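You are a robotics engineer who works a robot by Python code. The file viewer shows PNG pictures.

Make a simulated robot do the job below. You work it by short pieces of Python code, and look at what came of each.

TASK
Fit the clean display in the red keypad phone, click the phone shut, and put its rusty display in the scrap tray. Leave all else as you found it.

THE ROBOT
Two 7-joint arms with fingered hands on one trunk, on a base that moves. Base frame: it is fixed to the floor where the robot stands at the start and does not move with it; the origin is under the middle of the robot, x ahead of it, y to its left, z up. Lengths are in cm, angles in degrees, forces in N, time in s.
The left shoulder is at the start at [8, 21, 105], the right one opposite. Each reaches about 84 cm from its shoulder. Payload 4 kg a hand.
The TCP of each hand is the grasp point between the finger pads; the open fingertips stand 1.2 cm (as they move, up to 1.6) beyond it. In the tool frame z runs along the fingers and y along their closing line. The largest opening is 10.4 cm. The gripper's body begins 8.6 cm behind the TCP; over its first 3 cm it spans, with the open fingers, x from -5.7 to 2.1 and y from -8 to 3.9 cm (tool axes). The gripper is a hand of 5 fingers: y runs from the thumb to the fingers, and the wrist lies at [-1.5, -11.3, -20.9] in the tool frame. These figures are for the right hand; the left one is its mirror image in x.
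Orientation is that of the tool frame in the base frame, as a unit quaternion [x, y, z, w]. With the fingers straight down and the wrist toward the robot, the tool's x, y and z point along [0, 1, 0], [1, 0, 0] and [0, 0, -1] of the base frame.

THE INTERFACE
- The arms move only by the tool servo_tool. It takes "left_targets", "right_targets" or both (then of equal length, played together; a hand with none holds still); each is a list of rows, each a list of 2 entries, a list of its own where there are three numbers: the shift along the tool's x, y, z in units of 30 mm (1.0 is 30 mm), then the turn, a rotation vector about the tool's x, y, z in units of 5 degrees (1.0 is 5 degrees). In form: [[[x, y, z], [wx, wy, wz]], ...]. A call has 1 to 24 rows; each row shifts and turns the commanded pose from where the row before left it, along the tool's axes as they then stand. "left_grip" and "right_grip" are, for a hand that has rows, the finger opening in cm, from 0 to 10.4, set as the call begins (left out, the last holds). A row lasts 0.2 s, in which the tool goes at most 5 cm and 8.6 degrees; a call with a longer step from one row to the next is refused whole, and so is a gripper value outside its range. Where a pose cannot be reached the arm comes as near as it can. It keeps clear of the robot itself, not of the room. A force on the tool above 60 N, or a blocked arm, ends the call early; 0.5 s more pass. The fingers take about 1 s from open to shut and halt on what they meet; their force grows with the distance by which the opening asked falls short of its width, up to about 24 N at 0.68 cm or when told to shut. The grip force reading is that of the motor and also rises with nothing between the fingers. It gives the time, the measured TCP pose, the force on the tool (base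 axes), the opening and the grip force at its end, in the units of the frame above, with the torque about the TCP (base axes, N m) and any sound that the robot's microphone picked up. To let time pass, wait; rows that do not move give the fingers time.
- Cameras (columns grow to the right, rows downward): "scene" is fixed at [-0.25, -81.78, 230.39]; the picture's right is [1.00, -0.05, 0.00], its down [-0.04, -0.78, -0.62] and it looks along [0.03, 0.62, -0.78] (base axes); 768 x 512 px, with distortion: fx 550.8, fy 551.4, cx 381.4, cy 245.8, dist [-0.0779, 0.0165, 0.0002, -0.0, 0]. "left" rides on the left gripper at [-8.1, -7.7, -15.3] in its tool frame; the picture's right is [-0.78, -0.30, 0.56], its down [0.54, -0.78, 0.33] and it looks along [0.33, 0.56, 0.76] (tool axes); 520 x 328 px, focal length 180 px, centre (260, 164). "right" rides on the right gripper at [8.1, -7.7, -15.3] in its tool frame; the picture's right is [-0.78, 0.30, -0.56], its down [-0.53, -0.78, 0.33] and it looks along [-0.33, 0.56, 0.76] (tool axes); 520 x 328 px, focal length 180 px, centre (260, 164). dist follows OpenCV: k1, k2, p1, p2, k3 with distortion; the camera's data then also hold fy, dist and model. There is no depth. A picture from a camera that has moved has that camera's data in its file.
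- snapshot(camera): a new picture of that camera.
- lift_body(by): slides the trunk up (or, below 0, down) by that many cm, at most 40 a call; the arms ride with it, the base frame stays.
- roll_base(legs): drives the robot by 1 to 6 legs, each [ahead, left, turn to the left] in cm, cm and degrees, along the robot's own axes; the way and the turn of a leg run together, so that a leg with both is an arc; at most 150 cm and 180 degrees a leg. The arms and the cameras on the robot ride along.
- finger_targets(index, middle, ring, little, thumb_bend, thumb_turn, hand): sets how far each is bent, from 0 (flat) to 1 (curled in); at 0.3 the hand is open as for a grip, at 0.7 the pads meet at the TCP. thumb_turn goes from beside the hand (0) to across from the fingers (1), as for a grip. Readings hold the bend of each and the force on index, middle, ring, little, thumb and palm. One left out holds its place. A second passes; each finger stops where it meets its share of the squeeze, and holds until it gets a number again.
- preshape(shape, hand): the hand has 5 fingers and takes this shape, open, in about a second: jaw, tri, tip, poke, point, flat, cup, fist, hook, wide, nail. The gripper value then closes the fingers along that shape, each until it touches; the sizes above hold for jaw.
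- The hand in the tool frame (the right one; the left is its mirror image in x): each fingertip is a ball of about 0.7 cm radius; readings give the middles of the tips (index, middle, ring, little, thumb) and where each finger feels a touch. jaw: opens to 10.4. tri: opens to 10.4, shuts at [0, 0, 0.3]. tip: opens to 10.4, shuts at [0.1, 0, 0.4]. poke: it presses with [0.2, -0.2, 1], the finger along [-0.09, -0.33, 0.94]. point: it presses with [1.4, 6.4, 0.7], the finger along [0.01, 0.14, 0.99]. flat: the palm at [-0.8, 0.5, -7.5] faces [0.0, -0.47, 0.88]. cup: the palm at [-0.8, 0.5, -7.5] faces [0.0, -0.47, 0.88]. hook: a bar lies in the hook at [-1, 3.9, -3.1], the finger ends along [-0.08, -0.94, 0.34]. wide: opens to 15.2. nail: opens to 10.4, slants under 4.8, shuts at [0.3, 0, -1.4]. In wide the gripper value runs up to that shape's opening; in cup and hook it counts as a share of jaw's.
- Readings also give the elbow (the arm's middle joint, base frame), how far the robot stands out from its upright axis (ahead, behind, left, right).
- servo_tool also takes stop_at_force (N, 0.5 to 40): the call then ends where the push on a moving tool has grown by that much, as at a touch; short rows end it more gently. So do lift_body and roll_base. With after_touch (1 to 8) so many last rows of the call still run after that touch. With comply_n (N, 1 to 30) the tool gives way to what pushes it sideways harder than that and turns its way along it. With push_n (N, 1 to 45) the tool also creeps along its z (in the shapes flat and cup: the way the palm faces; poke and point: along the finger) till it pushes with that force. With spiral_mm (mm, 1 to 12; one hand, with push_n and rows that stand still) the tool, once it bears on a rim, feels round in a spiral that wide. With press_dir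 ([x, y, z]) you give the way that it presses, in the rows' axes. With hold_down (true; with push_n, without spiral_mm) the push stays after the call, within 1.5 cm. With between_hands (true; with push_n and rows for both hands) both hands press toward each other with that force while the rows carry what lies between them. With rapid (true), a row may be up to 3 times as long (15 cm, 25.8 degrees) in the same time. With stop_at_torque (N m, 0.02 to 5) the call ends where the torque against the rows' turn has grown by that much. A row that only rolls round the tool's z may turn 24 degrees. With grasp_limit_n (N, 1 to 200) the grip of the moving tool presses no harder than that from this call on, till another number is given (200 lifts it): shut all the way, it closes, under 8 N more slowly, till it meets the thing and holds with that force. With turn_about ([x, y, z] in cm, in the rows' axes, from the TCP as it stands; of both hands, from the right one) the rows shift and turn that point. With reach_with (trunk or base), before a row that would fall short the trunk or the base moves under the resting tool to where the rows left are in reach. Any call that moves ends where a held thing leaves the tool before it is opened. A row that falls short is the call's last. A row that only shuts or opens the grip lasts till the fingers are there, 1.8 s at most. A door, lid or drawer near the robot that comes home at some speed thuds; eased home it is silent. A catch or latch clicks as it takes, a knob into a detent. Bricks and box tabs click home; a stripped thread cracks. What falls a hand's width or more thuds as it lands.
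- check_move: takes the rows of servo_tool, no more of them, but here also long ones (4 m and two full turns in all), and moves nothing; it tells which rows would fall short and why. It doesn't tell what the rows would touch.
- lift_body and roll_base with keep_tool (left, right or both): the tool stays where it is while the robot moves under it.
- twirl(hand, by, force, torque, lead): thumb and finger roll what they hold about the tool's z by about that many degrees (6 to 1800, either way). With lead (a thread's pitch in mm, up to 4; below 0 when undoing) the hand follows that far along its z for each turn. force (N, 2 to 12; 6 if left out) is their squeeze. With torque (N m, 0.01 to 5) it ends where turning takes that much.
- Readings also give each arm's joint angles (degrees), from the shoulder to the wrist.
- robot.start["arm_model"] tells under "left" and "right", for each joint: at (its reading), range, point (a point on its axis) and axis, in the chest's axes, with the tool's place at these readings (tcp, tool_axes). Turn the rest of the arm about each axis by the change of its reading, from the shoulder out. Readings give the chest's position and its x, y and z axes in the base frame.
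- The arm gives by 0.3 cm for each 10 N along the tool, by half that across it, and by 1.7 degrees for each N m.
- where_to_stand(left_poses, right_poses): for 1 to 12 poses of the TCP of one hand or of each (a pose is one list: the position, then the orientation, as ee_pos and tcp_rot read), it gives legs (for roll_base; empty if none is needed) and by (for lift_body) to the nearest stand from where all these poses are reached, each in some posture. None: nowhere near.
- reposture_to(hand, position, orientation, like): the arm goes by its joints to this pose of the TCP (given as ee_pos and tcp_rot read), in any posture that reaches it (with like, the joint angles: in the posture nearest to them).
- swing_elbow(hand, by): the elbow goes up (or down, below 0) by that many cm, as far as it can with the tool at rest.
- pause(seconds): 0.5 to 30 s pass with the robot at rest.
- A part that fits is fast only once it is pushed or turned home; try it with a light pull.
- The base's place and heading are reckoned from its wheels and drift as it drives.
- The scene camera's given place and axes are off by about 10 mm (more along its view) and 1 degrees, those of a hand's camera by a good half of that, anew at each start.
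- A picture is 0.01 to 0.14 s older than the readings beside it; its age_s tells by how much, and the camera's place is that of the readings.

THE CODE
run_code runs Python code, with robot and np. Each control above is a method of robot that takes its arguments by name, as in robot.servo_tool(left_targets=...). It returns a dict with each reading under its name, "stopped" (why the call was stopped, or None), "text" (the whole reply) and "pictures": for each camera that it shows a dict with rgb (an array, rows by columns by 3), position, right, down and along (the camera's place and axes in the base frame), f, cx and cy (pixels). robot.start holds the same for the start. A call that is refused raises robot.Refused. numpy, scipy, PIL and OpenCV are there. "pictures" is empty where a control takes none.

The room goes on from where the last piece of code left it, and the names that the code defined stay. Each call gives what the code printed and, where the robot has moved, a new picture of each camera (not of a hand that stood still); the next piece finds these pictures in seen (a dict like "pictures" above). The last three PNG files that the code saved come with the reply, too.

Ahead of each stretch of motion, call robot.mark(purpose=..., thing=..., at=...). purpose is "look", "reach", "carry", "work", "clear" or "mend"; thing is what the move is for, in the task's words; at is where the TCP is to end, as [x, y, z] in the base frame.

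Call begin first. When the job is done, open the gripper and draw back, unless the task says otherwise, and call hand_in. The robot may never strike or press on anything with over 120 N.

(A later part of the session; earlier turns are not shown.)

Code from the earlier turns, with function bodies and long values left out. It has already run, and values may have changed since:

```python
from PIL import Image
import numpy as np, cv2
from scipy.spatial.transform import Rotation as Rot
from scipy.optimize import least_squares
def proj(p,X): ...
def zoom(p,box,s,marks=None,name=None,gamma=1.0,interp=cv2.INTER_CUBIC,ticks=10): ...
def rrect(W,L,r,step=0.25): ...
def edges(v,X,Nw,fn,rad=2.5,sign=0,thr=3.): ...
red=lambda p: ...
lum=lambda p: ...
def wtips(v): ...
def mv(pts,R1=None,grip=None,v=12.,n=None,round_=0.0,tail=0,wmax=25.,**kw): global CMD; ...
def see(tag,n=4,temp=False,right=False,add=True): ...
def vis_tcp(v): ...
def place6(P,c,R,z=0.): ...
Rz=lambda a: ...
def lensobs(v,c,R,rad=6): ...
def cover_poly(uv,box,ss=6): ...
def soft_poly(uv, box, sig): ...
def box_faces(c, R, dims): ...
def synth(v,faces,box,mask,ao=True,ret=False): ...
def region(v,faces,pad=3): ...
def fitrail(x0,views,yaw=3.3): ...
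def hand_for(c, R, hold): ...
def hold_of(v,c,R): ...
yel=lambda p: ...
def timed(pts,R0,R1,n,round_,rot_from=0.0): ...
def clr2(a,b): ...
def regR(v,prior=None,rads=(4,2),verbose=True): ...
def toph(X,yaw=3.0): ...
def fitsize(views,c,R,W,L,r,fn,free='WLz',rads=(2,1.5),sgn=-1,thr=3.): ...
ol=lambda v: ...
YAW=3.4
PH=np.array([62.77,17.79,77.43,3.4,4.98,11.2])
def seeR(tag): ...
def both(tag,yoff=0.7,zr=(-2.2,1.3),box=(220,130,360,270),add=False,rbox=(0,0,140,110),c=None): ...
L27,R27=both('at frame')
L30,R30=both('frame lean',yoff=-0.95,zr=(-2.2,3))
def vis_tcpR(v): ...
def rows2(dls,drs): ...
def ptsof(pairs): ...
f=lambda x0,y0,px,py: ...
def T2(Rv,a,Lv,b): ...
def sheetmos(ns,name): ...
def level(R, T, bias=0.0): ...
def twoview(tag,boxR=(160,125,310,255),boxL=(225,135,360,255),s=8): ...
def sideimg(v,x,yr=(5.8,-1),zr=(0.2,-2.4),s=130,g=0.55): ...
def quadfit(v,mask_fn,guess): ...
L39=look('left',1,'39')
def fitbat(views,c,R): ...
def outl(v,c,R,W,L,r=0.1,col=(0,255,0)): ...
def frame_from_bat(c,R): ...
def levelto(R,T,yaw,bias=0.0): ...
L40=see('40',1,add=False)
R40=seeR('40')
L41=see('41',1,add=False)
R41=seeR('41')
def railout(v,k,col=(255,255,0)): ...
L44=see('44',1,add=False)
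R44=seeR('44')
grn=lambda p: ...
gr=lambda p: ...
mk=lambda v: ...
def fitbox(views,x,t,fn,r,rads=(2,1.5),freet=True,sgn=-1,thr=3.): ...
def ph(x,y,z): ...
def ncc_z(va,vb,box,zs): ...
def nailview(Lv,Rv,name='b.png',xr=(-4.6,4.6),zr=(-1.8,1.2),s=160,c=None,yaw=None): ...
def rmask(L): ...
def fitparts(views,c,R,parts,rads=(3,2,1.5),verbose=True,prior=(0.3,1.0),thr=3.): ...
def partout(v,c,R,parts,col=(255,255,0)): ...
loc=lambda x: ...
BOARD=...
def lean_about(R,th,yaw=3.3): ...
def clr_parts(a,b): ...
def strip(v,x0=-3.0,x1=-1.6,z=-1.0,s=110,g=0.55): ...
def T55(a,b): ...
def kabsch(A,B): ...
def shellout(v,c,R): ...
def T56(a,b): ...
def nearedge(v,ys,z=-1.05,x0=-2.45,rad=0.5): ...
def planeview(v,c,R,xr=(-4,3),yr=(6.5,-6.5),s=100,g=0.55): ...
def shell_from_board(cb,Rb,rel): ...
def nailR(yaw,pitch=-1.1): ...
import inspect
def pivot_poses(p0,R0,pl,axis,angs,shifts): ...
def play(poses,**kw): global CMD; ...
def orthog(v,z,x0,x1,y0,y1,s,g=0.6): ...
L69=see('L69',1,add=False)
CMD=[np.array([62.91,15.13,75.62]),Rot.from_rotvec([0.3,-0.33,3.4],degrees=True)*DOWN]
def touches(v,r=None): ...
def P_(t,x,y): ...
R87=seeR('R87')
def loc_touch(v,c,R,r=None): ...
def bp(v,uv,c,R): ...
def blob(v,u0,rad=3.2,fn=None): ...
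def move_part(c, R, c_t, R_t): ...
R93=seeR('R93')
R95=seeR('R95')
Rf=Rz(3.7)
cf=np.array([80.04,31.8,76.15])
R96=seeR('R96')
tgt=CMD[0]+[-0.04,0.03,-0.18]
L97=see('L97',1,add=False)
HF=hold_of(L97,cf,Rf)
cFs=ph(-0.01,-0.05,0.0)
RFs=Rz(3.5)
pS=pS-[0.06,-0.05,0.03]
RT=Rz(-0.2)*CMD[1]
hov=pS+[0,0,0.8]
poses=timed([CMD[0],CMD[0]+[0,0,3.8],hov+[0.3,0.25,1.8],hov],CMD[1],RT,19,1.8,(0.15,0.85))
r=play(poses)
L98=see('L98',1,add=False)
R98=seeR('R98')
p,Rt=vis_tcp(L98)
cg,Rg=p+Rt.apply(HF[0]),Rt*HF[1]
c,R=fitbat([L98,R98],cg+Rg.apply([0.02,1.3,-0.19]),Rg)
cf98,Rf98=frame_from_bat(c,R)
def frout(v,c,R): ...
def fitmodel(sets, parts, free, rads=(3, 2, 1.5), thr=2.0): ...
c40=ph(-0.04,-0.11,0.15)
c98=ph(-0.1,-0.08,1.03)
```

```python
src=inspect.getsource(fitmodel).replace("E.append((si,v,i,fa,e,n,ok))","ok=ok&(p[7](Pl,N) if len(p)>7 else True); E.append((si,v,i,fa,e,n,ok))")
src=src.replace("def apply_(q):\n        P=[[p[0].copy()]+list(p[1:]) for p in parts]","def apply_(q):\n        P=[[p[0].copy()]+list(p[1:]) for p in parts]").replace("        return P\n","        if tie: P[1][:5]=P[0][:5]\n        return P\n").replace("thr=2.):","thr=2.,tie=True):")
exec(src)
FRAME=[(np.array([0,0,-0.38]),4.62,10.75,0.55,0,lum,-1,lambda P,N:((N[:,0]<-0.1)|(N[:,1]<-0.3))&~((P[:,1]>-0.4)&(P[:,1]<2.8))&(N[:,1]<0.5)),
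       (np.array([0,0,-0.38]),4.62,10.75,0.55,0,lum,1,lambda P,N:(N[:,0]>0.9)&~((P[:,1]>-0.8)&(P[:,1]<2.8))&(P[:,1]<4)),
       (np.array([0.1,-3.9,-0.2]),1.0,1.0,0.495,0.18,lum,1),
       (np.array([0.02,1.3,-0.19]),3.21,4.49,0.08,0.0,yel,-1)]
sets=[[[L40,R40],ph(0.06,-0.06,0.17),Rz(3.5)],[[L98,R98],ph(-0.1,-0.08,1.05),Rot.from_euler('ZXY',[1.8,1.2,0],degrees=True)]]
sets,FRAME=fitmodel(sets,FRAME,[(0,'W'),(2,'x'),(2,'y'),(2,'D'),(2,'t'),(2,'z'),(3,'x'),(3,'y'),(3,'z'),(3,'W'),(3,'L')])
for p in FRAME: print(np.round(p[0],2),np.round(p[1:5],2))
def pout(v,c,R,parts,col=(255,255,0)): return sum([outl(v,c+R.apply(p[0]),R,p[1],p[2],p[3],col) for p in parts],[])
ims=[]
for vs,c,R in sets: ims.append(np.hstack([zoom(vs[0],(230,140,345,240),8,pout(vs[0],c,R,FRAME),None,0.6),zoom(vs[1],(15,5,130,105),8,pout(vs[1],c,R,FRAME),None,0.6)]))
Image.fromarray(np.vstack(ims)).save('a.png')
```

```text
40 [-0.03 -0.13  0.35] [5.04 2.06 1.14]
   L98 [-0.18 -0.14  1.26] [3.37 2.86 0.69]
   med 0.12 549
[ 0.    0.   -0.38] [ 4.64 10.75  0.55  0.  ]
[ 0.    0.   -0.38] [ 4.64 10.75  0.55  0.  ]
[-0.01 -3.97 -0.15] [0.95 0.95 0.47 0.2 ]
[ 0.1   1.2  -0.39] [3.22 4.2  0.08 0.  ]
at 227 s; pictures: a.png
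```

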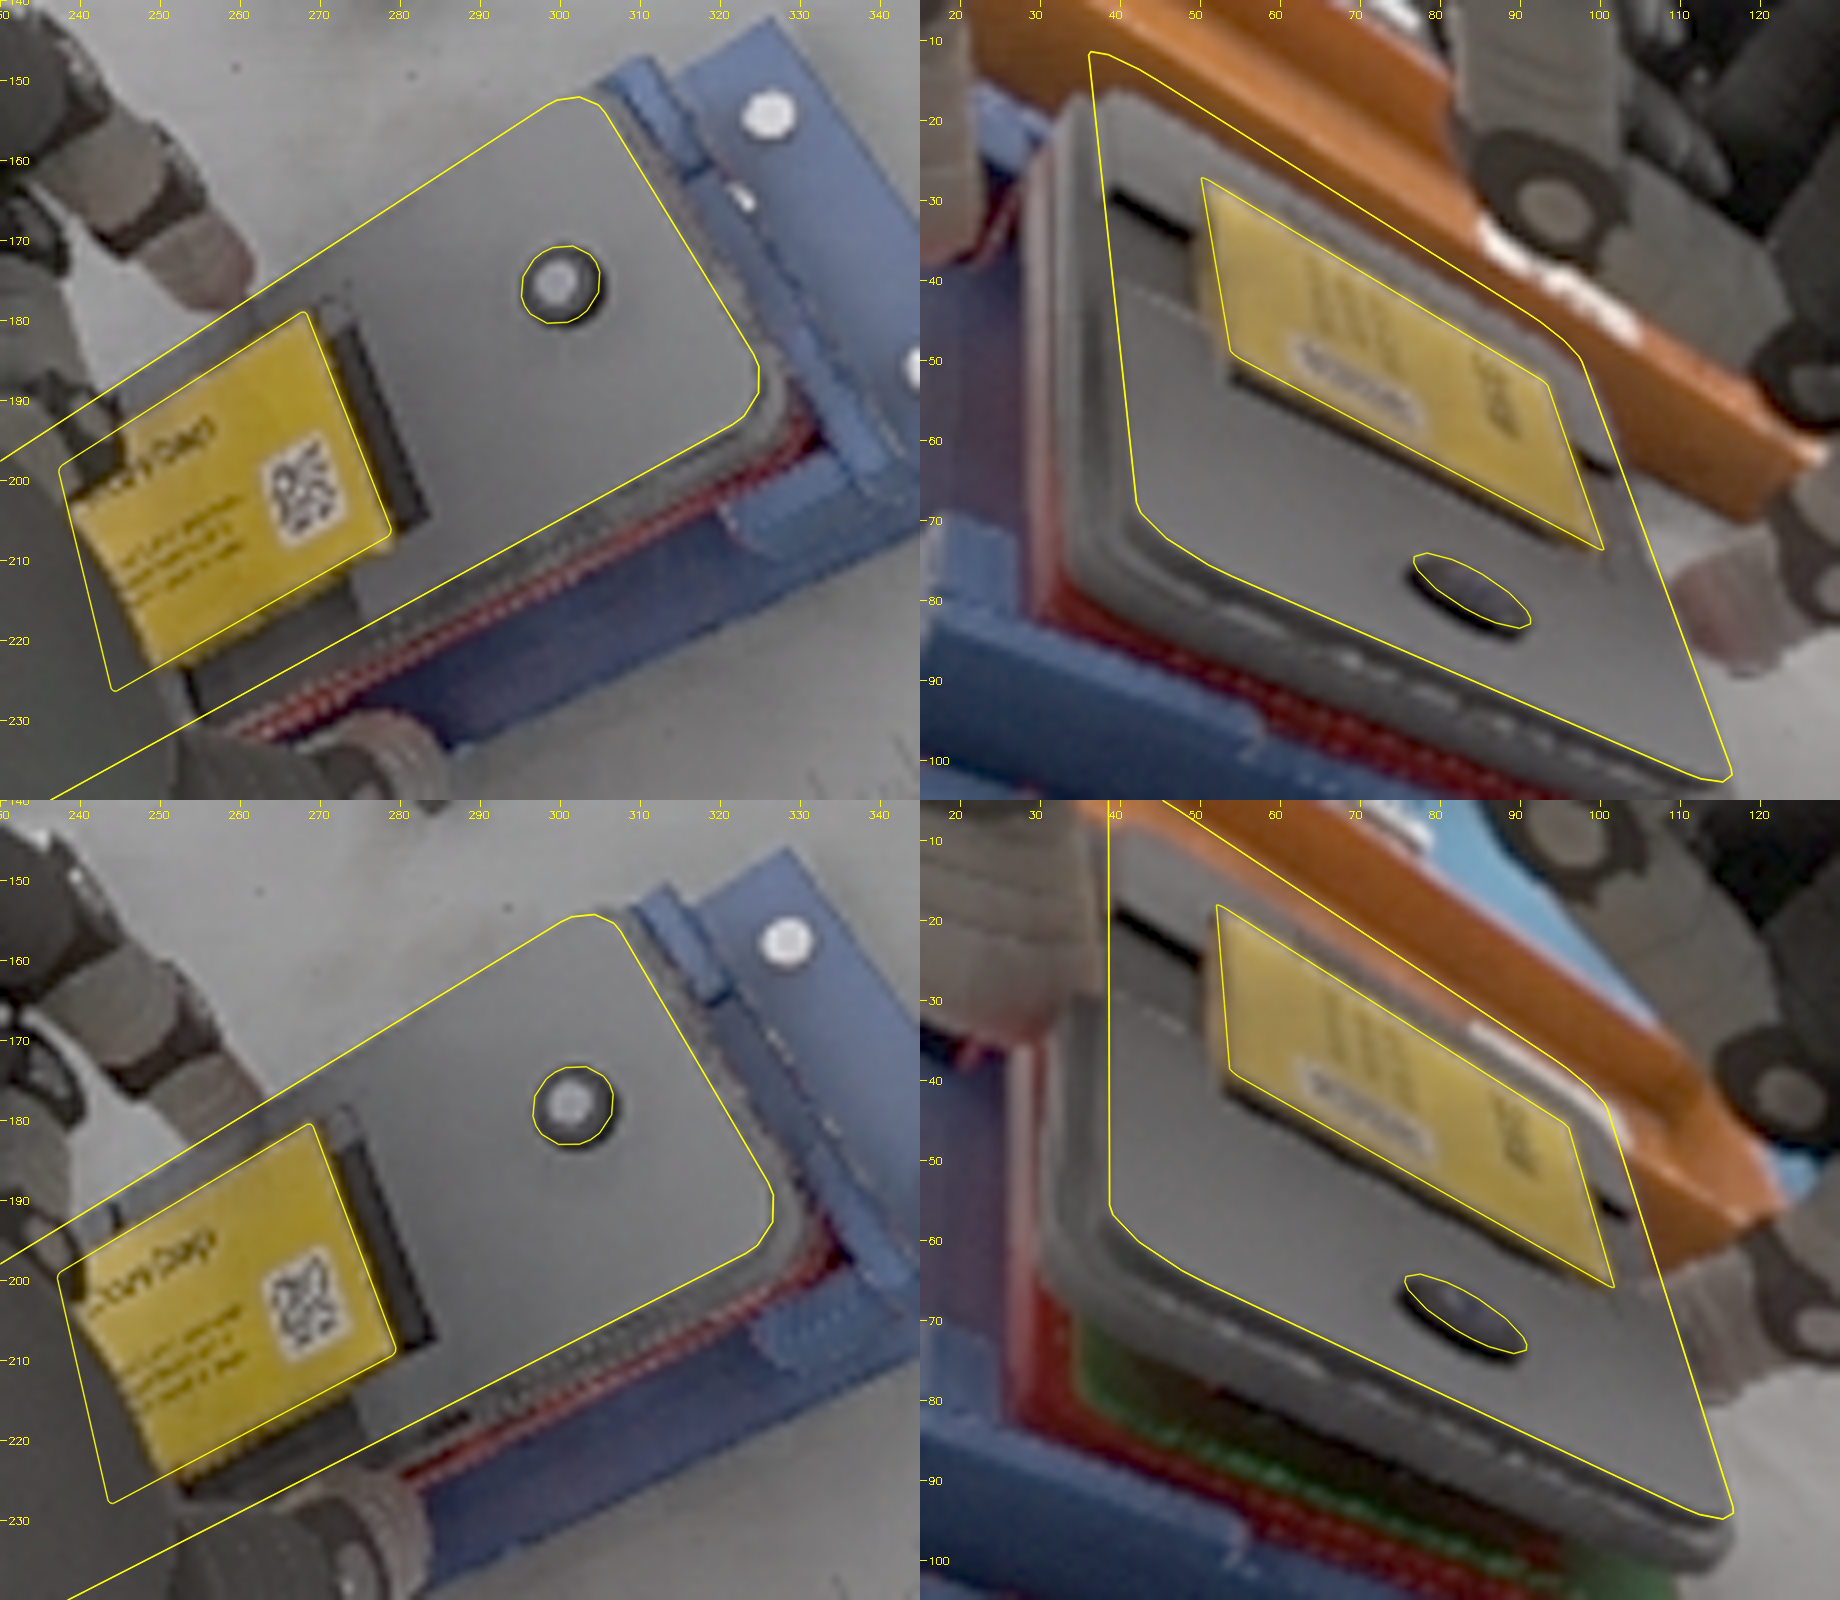

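```python
ims=[]
for k in range(24,42):
    L=globals().get('L%d'%k); R=globals().get('R%d'%k)
    if L is None or R is None: continue
    ny=int((yel(L['rgb'][140:260,200:340].astype(float))>40).sum()); print(k,ny,np.round(L['position'],1),np.round(R['position'],1))
    if ny>200 and np.linalg.norm(R['position']-[58.9,-6.1,86.2])<0.6: ims.append(zoom(R,(0,0,140,125),4,None,None,0.6)); print('  side')
Image.fromarray(np.hstack(ims)).save('a.png')
```

```text
24 0 [73.6 22.4 93.6] [55.7 11.8 95.8]
27 1 [55.9 10.4 92.3] [ 58.7 -14.6  87. ]
29 1 [55.9 10.4 92.7] [ 58.7 -14.6  87. ]
30 0 [55.6 19.2 94. ] [ 58.7 -14.6  87. ]
31 0 [55.3 18.8 93.8] [ 58.7 -14.6  87. ]
32 0 [55.3 18.8 93.8] [55.9 11.7 95.4]
33 0 [55.3 18.8 93.8] [55.8 13.  93.2]
34 0 [55.3 18.8 93.8] [55.8 13.  93.1]
35 8 [55.2 18.8 95.1] [55.7 13.  92.6]
36 0 [55.4 18.7 93.8] [55.8 13.  92.9]
37 0 [54.7 22.9 93.5] [55.  17.9 93. ]
38 0 [54.7 22.9 93.9] [55.  17.8 93. ]
39 0 [54.7 22.9 93.9] [58.8 -6.1 86.1]
40 29 [55.7 10.1 92. ] [58.8 -6.1 86.1]
41 1 [55.6 10.2 93.2] [58.8 -6.1 86.1]
Traceback (most recent call last):
  File "code180", line 7, in <module>
    Image.fromarray(np.hstack(ims)).save('a.png')
                    ~~~~~~~~~^^^^^
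ValueError: need at least one array to concatenate
at 227 s; pictures: none, as the robot has not moved
```

```python
ims=[]
for k in (27,29,30,31,39):
    L=globals()['L%d'%k]; R=globals()['R%d'%k]
    ims.append(np.vstack([planeview(v,ph(0,0,-0.38),Rz(YAW),(-3.2,3.2),(6.3,-6.3),30,0.6) for v in (L,R)]))
Image.fromarray(np.hstack(ims)).save('a.png')
```

```text
at 227 s; pictures: a.png
```

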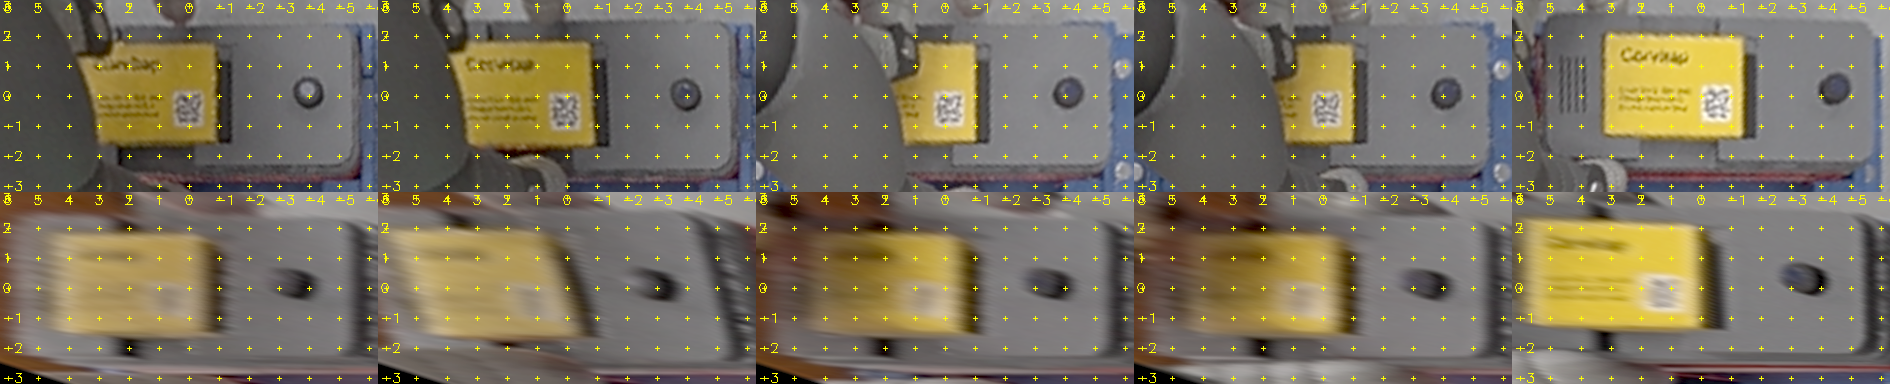

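```python
exec(src.replace("if tie: P[1][:5]=P[0][:5]","if tie: P[1][:5]=P[0][:5]; P[4][:5]=P[0][:5]"))
F0_=[(np.array([0,0,-0.38]),4.64,10.75,0.55,0,lum,-1,FRAME[0][7]),(np.array([0,0,-0.38]),4.64,10.75,0.55,0,lum,1,FRAME[1][7]),
     (np.array([0.05,-3.9,-0.15]),0.95,0.95,0.47,0.2,lum,1),(np.array([0.05,1.3,-0.2]),3.22,4.4,0.08,0.1,yel,-1),
     (np.array([0,0,-0.38]),4.64,10.75,0.55,0,red,1,lambda P,N:(N[:,1]>0.9)&(P[:,0]<1.2))]
for v in (L27,L30,L39): print(v['tag'],'occ' in v)
sets=[[[L27,R27],ph(0,-0.05,0.0),Rz(3.3)],[[L30,R30],ph(0,-0.05,0.0),Rz(3.3)],[[L40,R40],ph(0.06,-0.06,0.17),Rz(3.5)],[[L41,R41],ph(-0.1,-0.06,1.4),Rz(3.0)],[[L98,R98],ph(-0.1,-0.08,1.05),Rot.from_euler('ZXY',[1.8,1.0,0],degrees=True)]]
fr=[(0,'W'),(0,'L'),(2,'x'),(2,'y'),(2,'D'),(2,'t'),(2,'z'),(3,'x'),(3,'y'),(3,'z'),(3,'W'),(3,'L'),(3,'t')]
sets,FRAME=fitmodel(sets,F0_,fr,rads=(3,2,1.5,1.5))
for p in FRAME: print(np.round(p[0],2),np.round(p[1:5],2))
ims=[]
for vs,c,R in (sets[0],sets[4]): ims.append(np.hstack([zoom(vs[0],(230,140,345,240),8,pout(vs[0],c,R,FRAME),None,0.6),zoom(vs[1],(15,5,130,105) if vs[1] is R98 else (15,25,130,125),8,pout(vs[1],c,R,FRAME),None,0.6)]))
Image.fromarray(np.vstack(ims)).save('a.png')
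```

```text
at frame True
frame lean True
39 True
   at frame [-0.02 -0.34  0.14] [4.56 1.5  0.59]
   frame lean [-0.03 -0.37  0.14] [4.69 1.25 0.81]
   40 [-0.02 -0.42  0.32] [5.05 1.82 1.22]
   41 [-0.22 -0.31  1.3 ] [4.93 2.44 0.75]
   L98 [-0.16 -0.43  1.21] [3.08 2.46 0.77]
   med 0.12 1418
[ 0.    0.   -0.38] [ 4.66 10.16  0.55  0.  ]
[ 0.    0.   -0.38] [ 4.66 10.16  0.55  0.  ]
[-0.02 -3.68 -0.17] [0.96 0.96 0.47 0.17]
[-0.01  1.2  -0.13] [3.05 3.61 0.08 0.24]
[ 0.    0.   -0.38] [ 4.66 10.16  0.55  0.  ]
at 227 s; pictures: a.png
```

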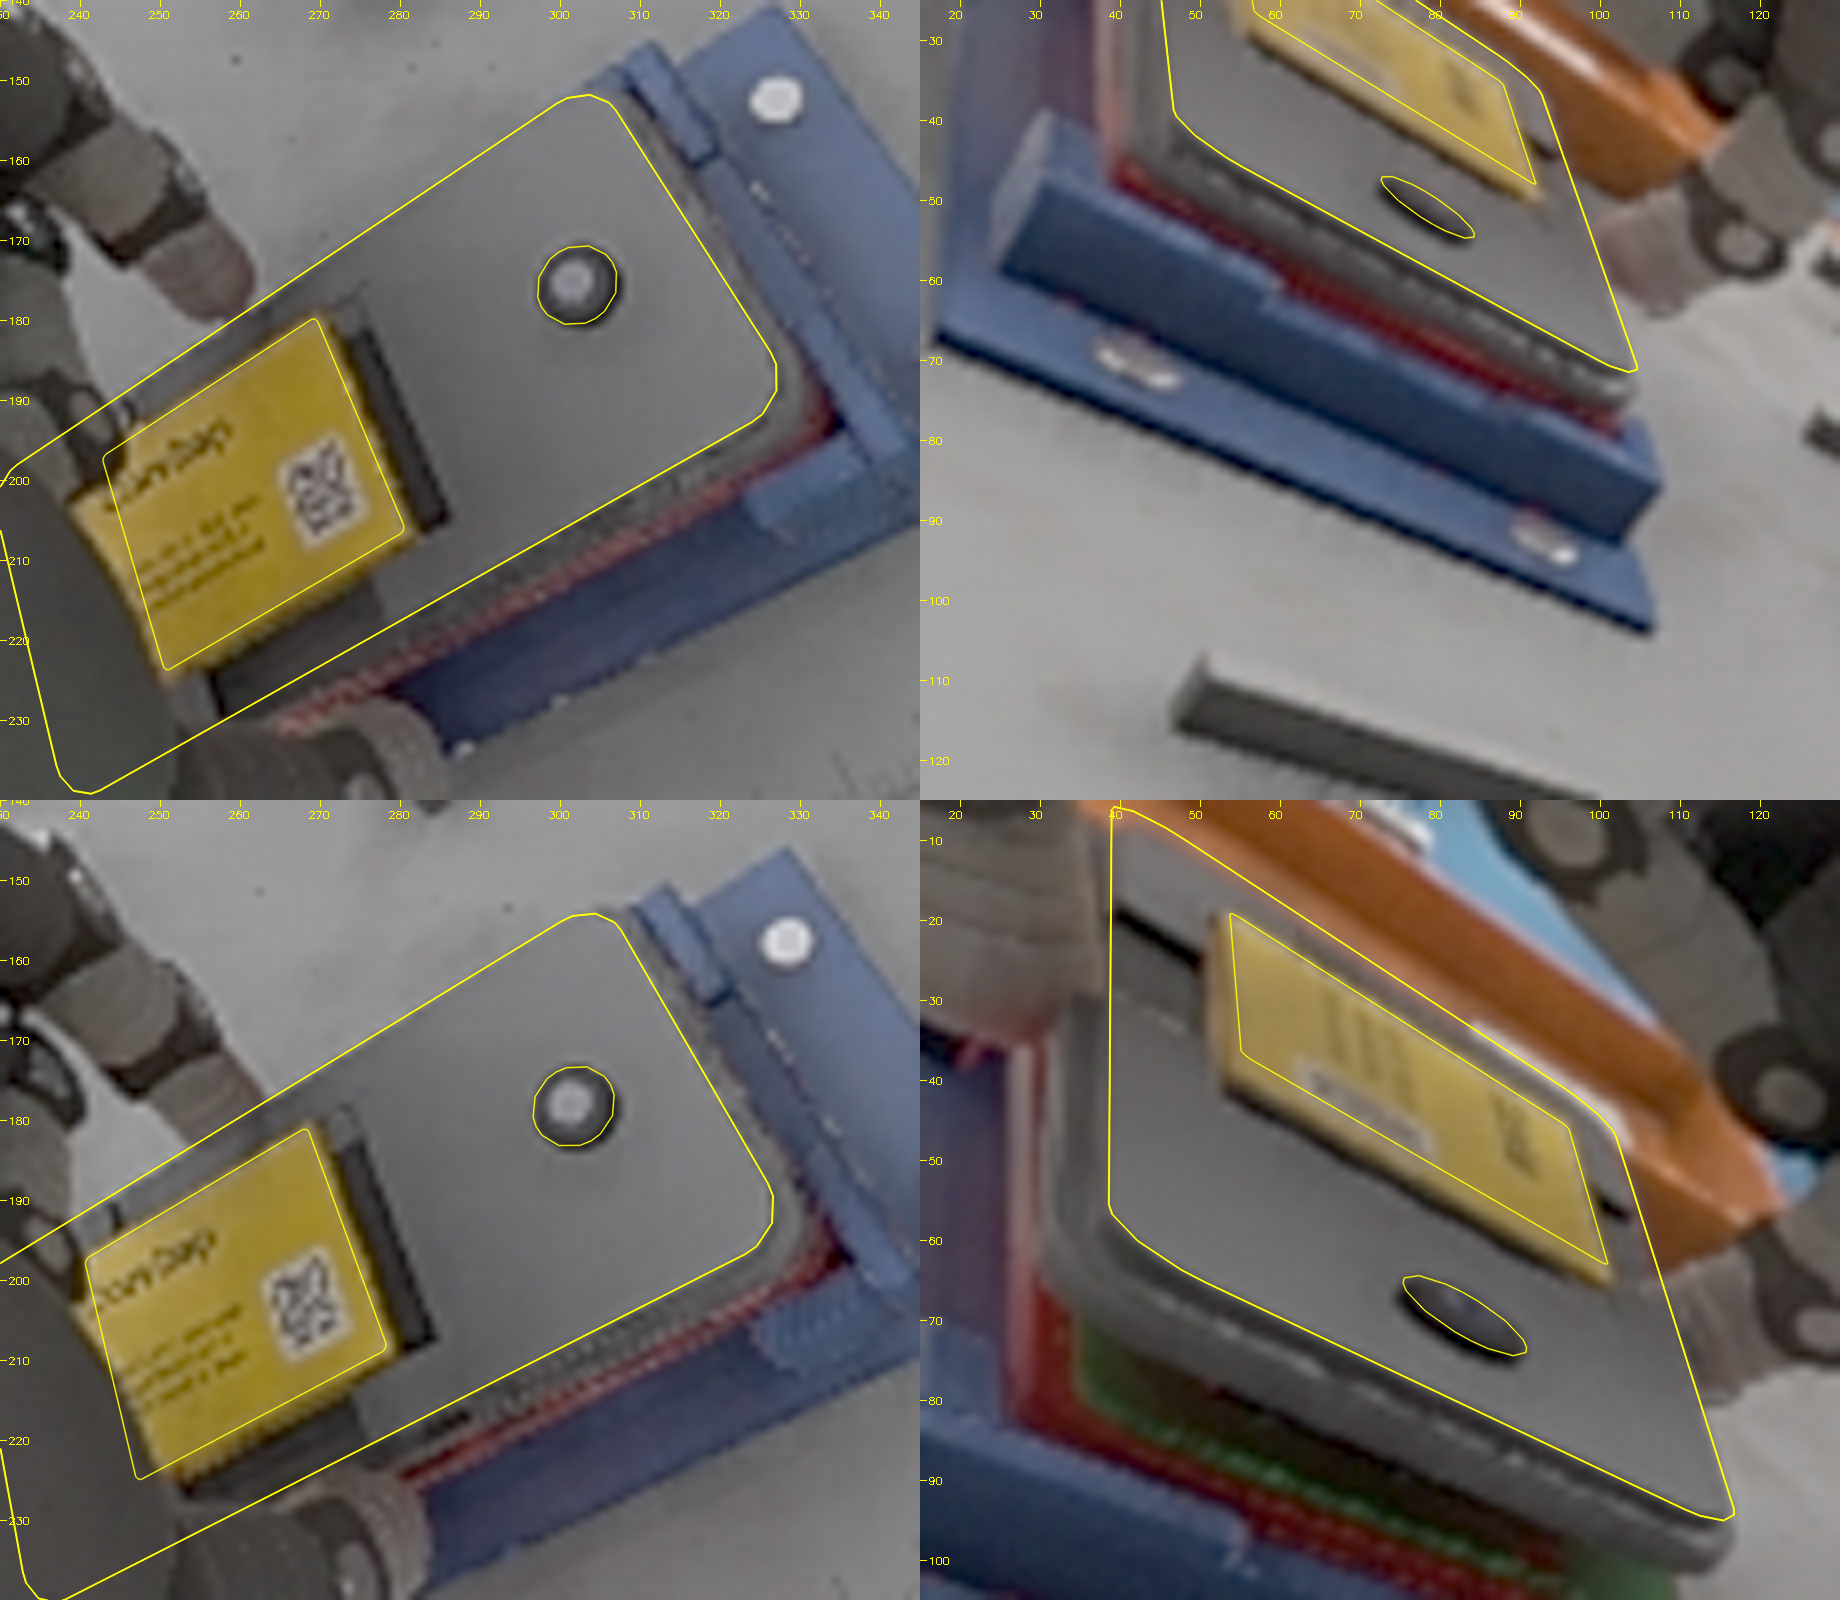

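```python
def shellpos(v,z=-1.7,rad=2.0):
    ys=np.linspace(-4.0,4.0,33); X=ph(np.full(33,-2.5),ys,z); Nw=np.tile(Rz(YAW).apply([-1,0,0]),(33,1))
    e,n,ok=edges(v,X,Nw,red,rad,-1,6.)
    P=np.array([bp(v,u,ph(0,0,z),Rz(YAW)) for u in e[ok]])
    s=least_squares(lambda q:P[:,0]-q[0]-q[1]*P[:,1],[-2.5,0],loss='cauchy',f_scale=0.02)
    return len(P),P[:,1].min().round(1),P[:,1].max().round(1),'x(-4)',(s.x[0]-4*s.x[1]).round(3),'x(0)',s.x[0].round(3),'yaw',(YAW-np.degrees(s.x[1])).round(2)
for v,n in ((L27,'L27'),(L40,'L40'),(L41,'L41'),(L44,'L44'),(L69,'L69'),(L98,'L98'),(R27,'R27'),(R30,'R30'),(R40,'R40'),(R44,'R44'),(R87,'R87'),(R93,'R93'),(R95,'R95'),(R97 if 'R97' in globals() else R96,'R96'),(R98,'R98')):
    try: print(n,shellpos(v))
    except Exception as e: print(n,'ERR',e)
ims=[planeview(v,ph(0,0,-1.35),Rz(YAW),(-3.3,-1),(-3.5,-6.4),160,0.6) for v in (L27,L40,L44,L98)]
ims2=[planeview(v,ph(0,0,-1.35),Rz(YAW),(-3.3,-1),(-3.5,-6.4),160,0.6) for v in (R27,R40,R44,R98)]
Image.fromarray(np.vstack([np.hstack(ims),np.hstack(ims2)])).save('a.png')
for v in (R44,R87,R93,R95,R96):
    if v is R87: continue
    c,R=fitparts([v],ph(-0.02,-0.05,-0.82),Rz(3.4),BOARD,prior=(0.3,1.0),verbose=False)
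    # slide along the ray to the known height
    d=c-v['position']; c2=c+d*((PH[2]-0.82-c[2])/d[2]); print(v['tag'],toph(c2,YAW),R.as_euler('ZXY',degrees=True).round(2))
```

```text
L27 (16, np.float64(-4.0), np.float64(-0.2), 'x(-4)', np.float64(-2.472), 'x(0)', np.float64(-2.489), 'yaw', np.float64(3.64))
L40 (15, np.float64(-4.0), np.float64(-0.5), 'x(-4)', np.float64(-2.412), 'x(0)', np.float64(-2.439), 'yaw', np.float64(3.79))
L41 (18, np.float64(-4.0), np.float64(0.3), 'x(-4)', np.float64(-2.467), 'x(0)', np.float64(-2.468), 'yaw', np.float64(3.41))
L44 (24, np.float64(-4.0), np.float64(1.8), 'x(-4)', np.float64(-2.441), 'x(0)', np.float64(-2.448), 'yaw', np.float64(3.5))
L69 (4, np.float64(-4.0), np.float64(-3.2), 'x(-4)', np.float64(-2.388), 'x(0)', np.float64(-2.353), 'yaw', np.float64(2.9))
L98 (17, np.float64(-4.0), np.float64(0.0), 'x(-4)', np.float64(-2.417), 'x(0)', np.float64(-2.421), 'yaw', np.float64(3.47))
R27 (19, np.float64(-3.8), np.float64(1.9), 'x(-4)', np.float64(-2.407), 'x(0)', np.float64(-2.433), 'yaw', np.float64(3.77))
R30 (15, np.float64(-3.8), np.float64(-0.4), 'x(-4)', np.float64(-2.405), 'x(0)', np.float64(-2.421), 'yaw', np.float64(3.62))
R40 (1, np.float64(-3.9), np.float64(-3.9), 'x(-4)', np.float64(-2.439), 'x(0)', np.float64(-2.496), 'yaw', np.float64(4.22))
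R44 (26, np.float64(-3.9), np.float64(3.7), 'x(-4)', np.float64(-2.416), 'x(0)', np.float64(-2.432), 'yaw', np.float64(3.63))
R87 ERR too many indices for array: array is 1-dimensional, but 2 were indexed
R93 (20, np.float64(-3.9), np.float64(1.8), 'x(-4)', np.float64(-2.402), 'x(0)', np.float64(-2.439), 'yaw', np.float64(3.94))
R95 ERR too many indices for array: array is 1-dimensional, but 2 were indexed
R96 ERR too many indices for array: array is 1-dimensional, but 2 were indexed
R98 (3, np.float64(-3.9), np.float64(2.9), 'x(-4)', np.float64(-2.423), 'x(0)', np.float64(-2.408), 'yaw', np.float64(3.19))
44 [-0.05 -0.14 -0.82] [ 3.55  0.12 -0.62]
R93 [-0.   -0.01 -0.82] [ 3.56  0.31 -0.18]
R95 [ 0.01 -0.08 -0.82] [ 3.74  0.16 -0.53]
R96 [ 0.   -0.09 -0.82] [ 3.8   0.1  -0.51]
at 227 s; pictures: a.png
```

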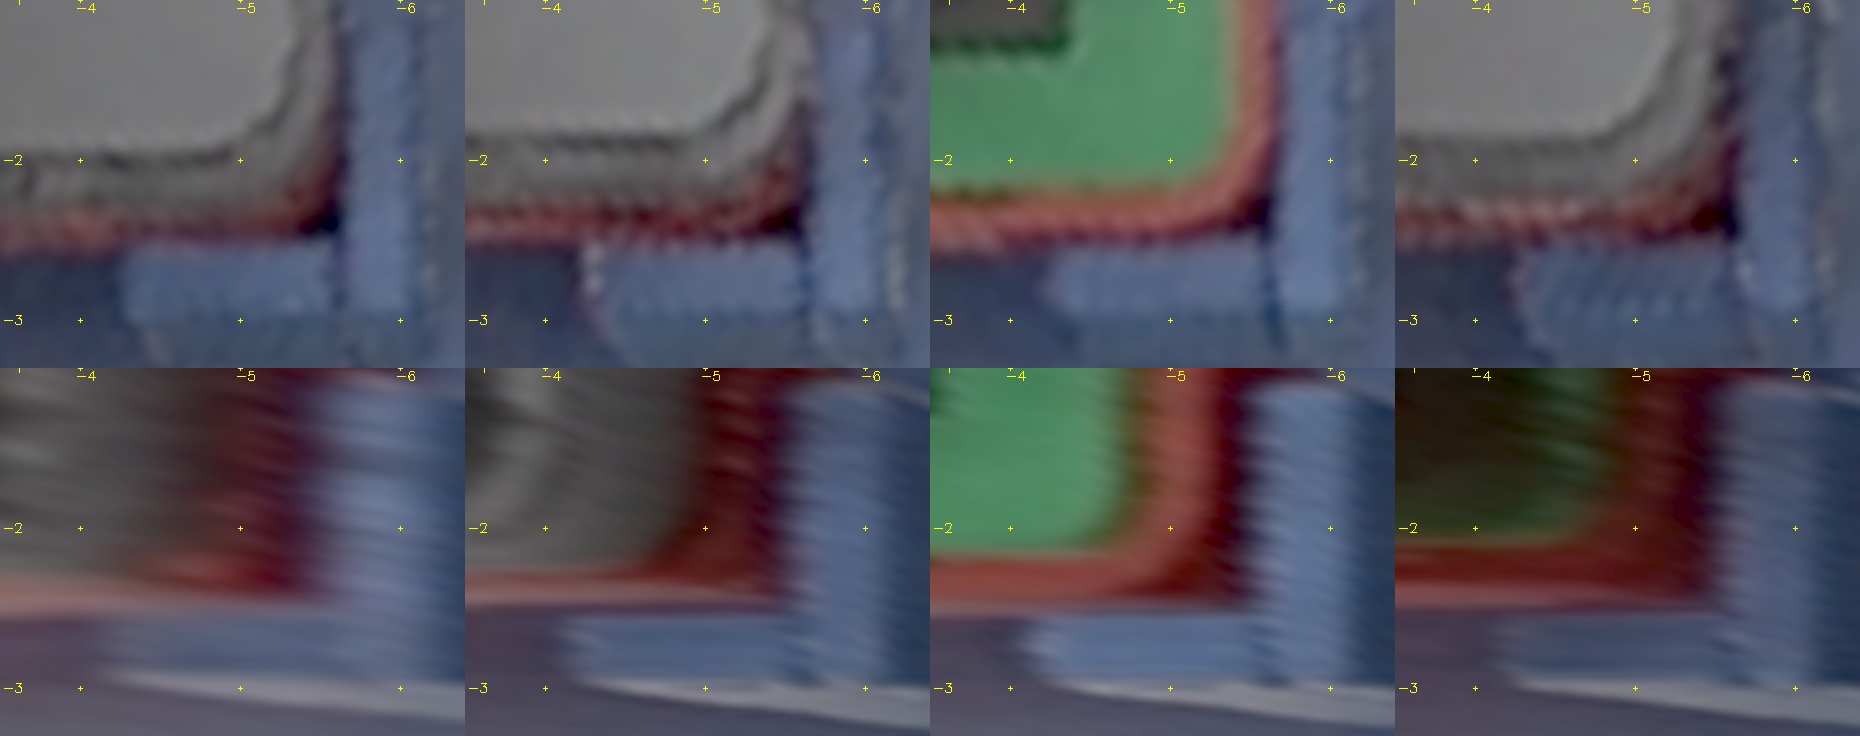

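```python
cF_t=ph(0.025,-0.35,0.14); RF_t=Rot.from_euler('ZXY',[4.85,1.4,0.7],degrees=True)
tgt,RT=move_part(sets[4][1],sets[4][2],cF_t+[0,0,0.48],RF_t)
robot.mark(purpose='carry',thing='inner frame of the red keypad phone',at=[float(x) for x in tgt-[0,0,0.48]])
r=mv([tgt],RT,n=4)
L99=see('L99',1,add=False); R99=seeR('R99')
s_,_=fitmodel([[[L99,R99],cF_t+[0,0,0.48],RF_t]],FRAME,[],rads=(2,1.5,1.5)); cf99,Rf99=s_[0][1:]
zoom(R99,(0,0,150,140),8,None,'a.png',0.6); zoom(L99,(225,135,355,255),9,pout(L99,cf99,Rf99,FRAME),'b.png',0.6)
```

```text
t 228.7 stop None | pos [63.52 18.92 77.26] rot [-0.97 -1.46  5.27] F [0.1, 0.6, -0.4] T [0.01, 0.03, -0.05] gap 4.33 gf 11.8 ff [11.2, 0.0, 0.0, 0.0, 11.2, 0.0]
   > left joints allow a turn about the tool's z of: [140.0, -140.0]
   cmd [62.91 18.39 77.2 ] read-cmd [0.61 0.53 0.06] tips [0.03, 2.75, 0.43] [0.02, -3.09, 0.32]
L99 n 71 med 0.42 C [56.04 10.24 92.4 ] sd [0.004 0.005 0.008]
   vis tcp [63.05 18.36 77.31] vis-cmd [ 0.14 -0.03  0.11] rot [-1.01 -1.64  5.32]
   side cam 52 [58.9  -6.08 86.23] 0.54
   L99 [ 0.07 -0.38  0.64] [4.99 1.84 0.74]
   med 0.1 283
at 229 s; pictures: scene, left, a.png, b.png
```

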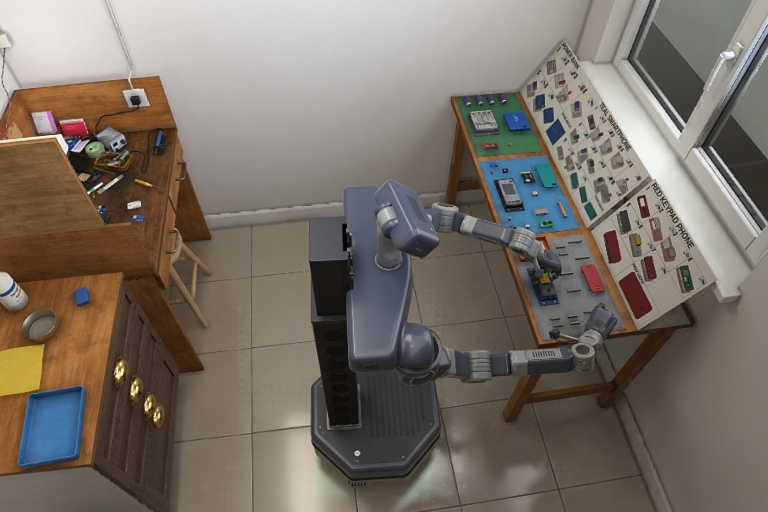

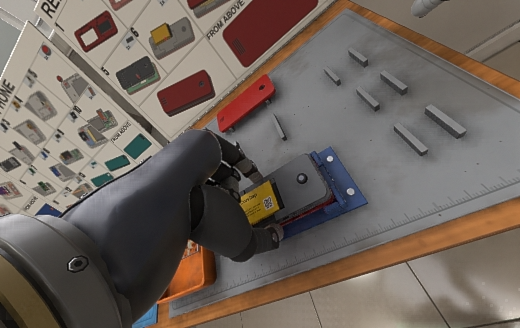

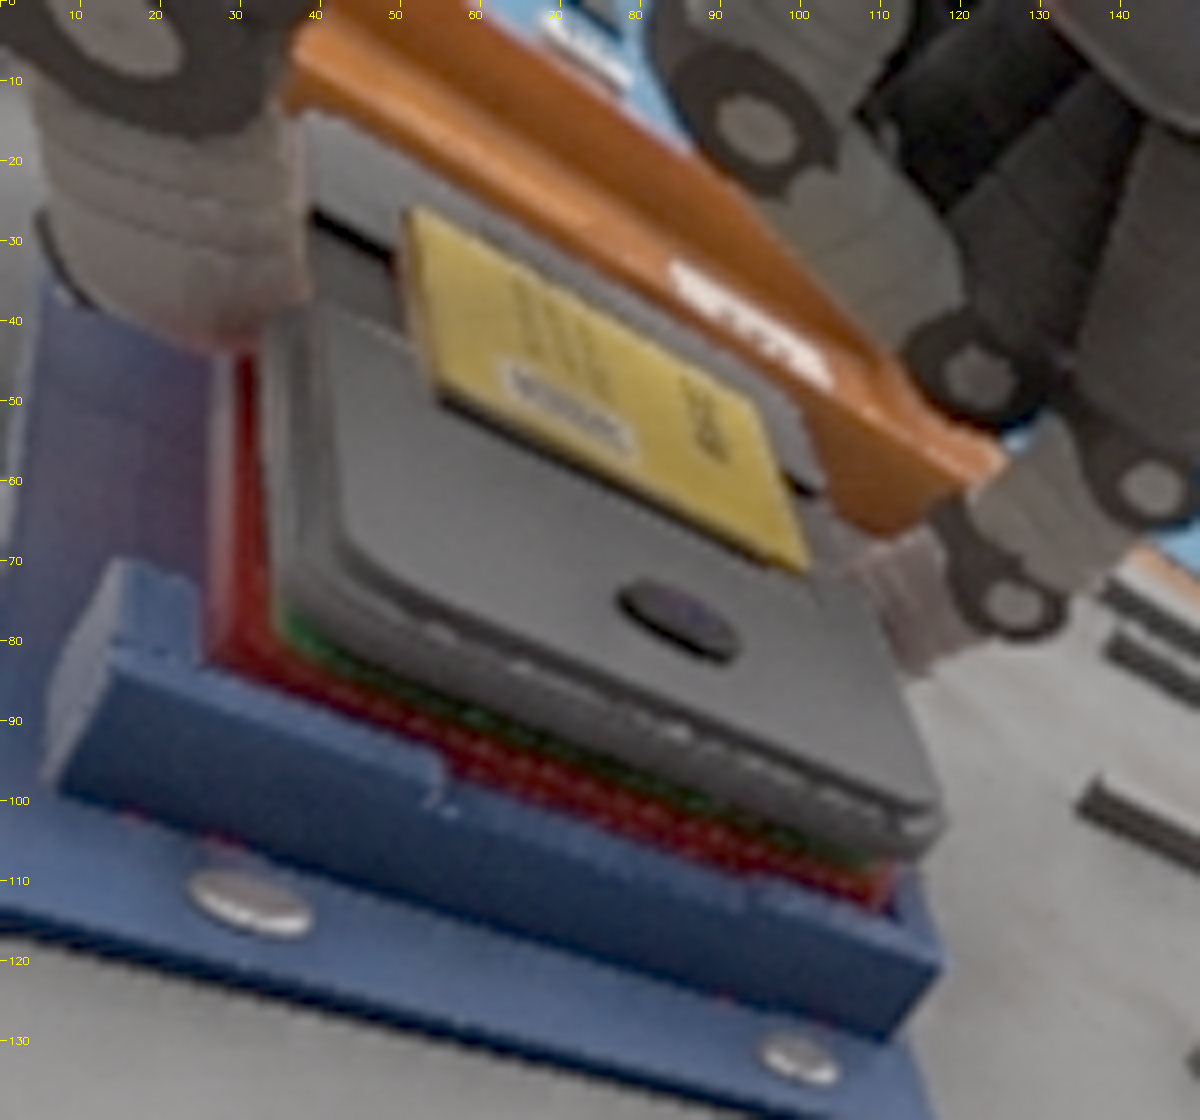

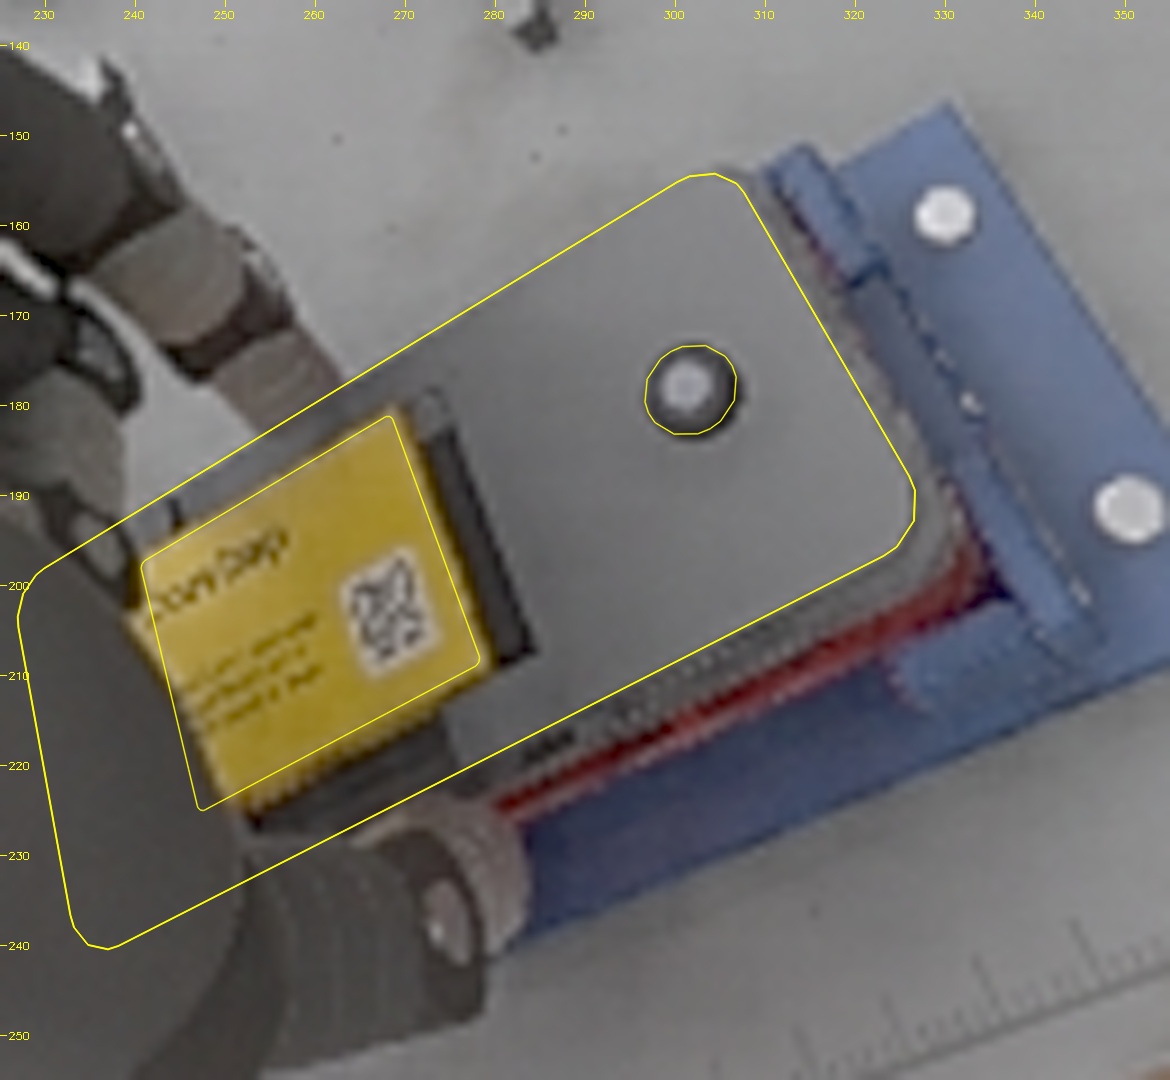

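```python
tgt,RT=move_part(cf99,Rf99,cF_t+[0,0,0.03],RF_t)
robot.mark(purpose='carry',thing='inner frame of the red keypad phone',at=[float(x) for x in tgt])
r=mv([np.r_[tgt[:2],CMD[0][2]-0.08],tgt],RT,n=5)
L100=see('L100',1,add=False); R100=seeR('R100')
s_,_=fitmodel([[[L100,R100],cF_t+[0,0,0.15],RF_t]],FRAME,[],rads=(2,1.5,1.5)); cf100,Rf100=s_[0][1:]
zoom(R100,(0,0,150,140),8,None,'a.png',0.6)
```

```text
t 229.8 stop None | pos [63.31 18.82 76.95] rot [-1.54 -1.38  5.27] F [0.1, 0.6, 0.9] T [0.04, -0.01, 0.02] gap 4.31 gf 11.9 ff [11.6, 0.0, 0.1, 0.1, 10.9, 0.0]
   > left joints allow a turn about the tool's z of: [140.0, -140.0]
   cmd [62.87 18.41 76.72] read-cmd [0.44 0.41 0.23] tips [0.03, 2.75, 0.43] [0.02, -3.09, 0.32]
L100 n 69 med 0.44 C [55.96 10.39 92.09] sd [0.004 0.005 0.008]
   vis tcp [62.94 18.34 76.91] vis-cmd [ 0.07 -0.07  0.19] rot [-1.57 -1.46  5.22]
   side cam 52 [58.89 -6.08 86.24] 0.55
   L100 [-0.03 -0.37  0.3 ] [4.75 1.7  0.9 ]
   med 0.18 285
at 230 s; pictures: scene, left, a.png
```

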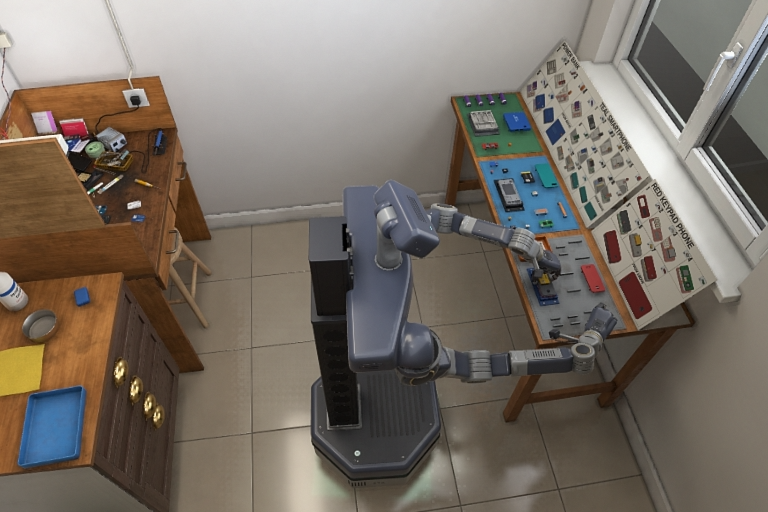

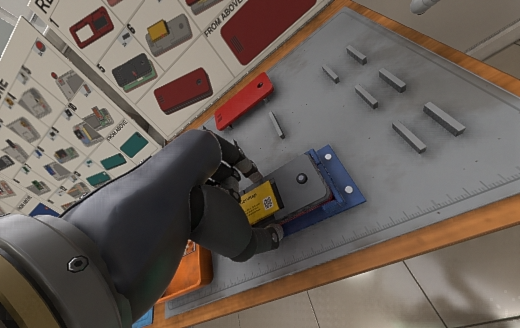

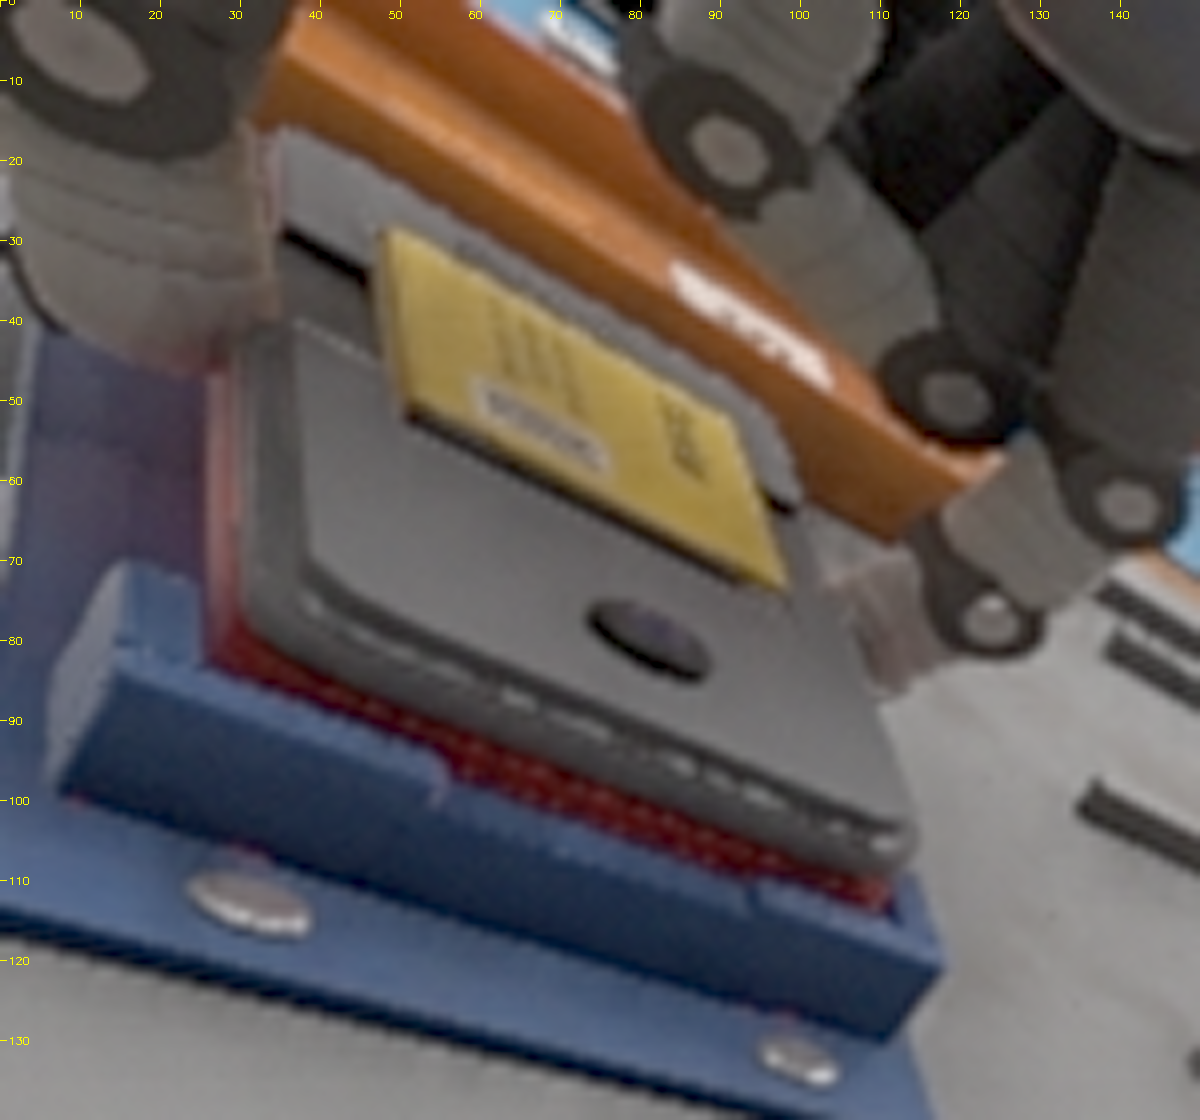

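```python
tgt=CMD[0]+[0.06,0.02,-0.55]
robot.mark(purpose='work',thing='inner frame of the red keypad phone',at=[float(x) for x in tgt])
r=mv([CMD[0]+[0.06,0.02,-0.03],tgt],Rot.from_euler('x',-0.2,degrees=True)*CMD[1],n=5)
L101=see('L101',1,add=False); R101=seeR('R101')
s_,_=fitmodel([[[L101,R101],cF_t+[0,0,0.05],RF_t]],FRAME,[],rads=(2,1.5,1.5)); cf101,Rf101=s_[0][1:]
print(loc_touch(L101,PH[:3],Rz(YAW)),toph(wtips(L101)[[0,4]],YAW).tolist())
zoom(R101,(0,0,150,140),8,None,'a.png',0.6)
```

```text
t 231.2 stop None | pos [63.54 18.9  76.38] rot [-1.54 -1.38  5.27] F [-0.4, 1.4, 3.5] T [0.01, 0.0, -0.02] gap 4.14 gf 11.7 ff [10.1, 0.0, 0.0, 0.0, 9.9, 0.1]
   > left joints allow a turn about the tool's z of: [140.0, -140.0]
   > heard: snap
   cmd [62.93 18.43 76.17] read-cmd [0.61 0.47 0.21] tips [-0.03, 2.62, 0.44] [-0.01, -3.01, 0.31]
L101 n 66 med 0.44 C [56.01 10.41 91.59] sd [0.004 0.005 0.008]
   vis tcp [63.   18.35 76.41] vis-cmd [ 0.06 -0.07  0.24] rot [-1.6  -1.46  5.18]
   side cam 52 [58.91 -6.08 86.21] 0.51
   L101 [ 0.   -0.34  0.21] [4.76 1.85 0.98]
   med 0.11 272
[[2.67, 0.62, -1.27], [-2.35, 0.44, -1.19]] [[2.89, 0.59, -1.4], [-2.74, 0.44, -1.41]]
at 231 s; pictures: scene, left, a.png
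```

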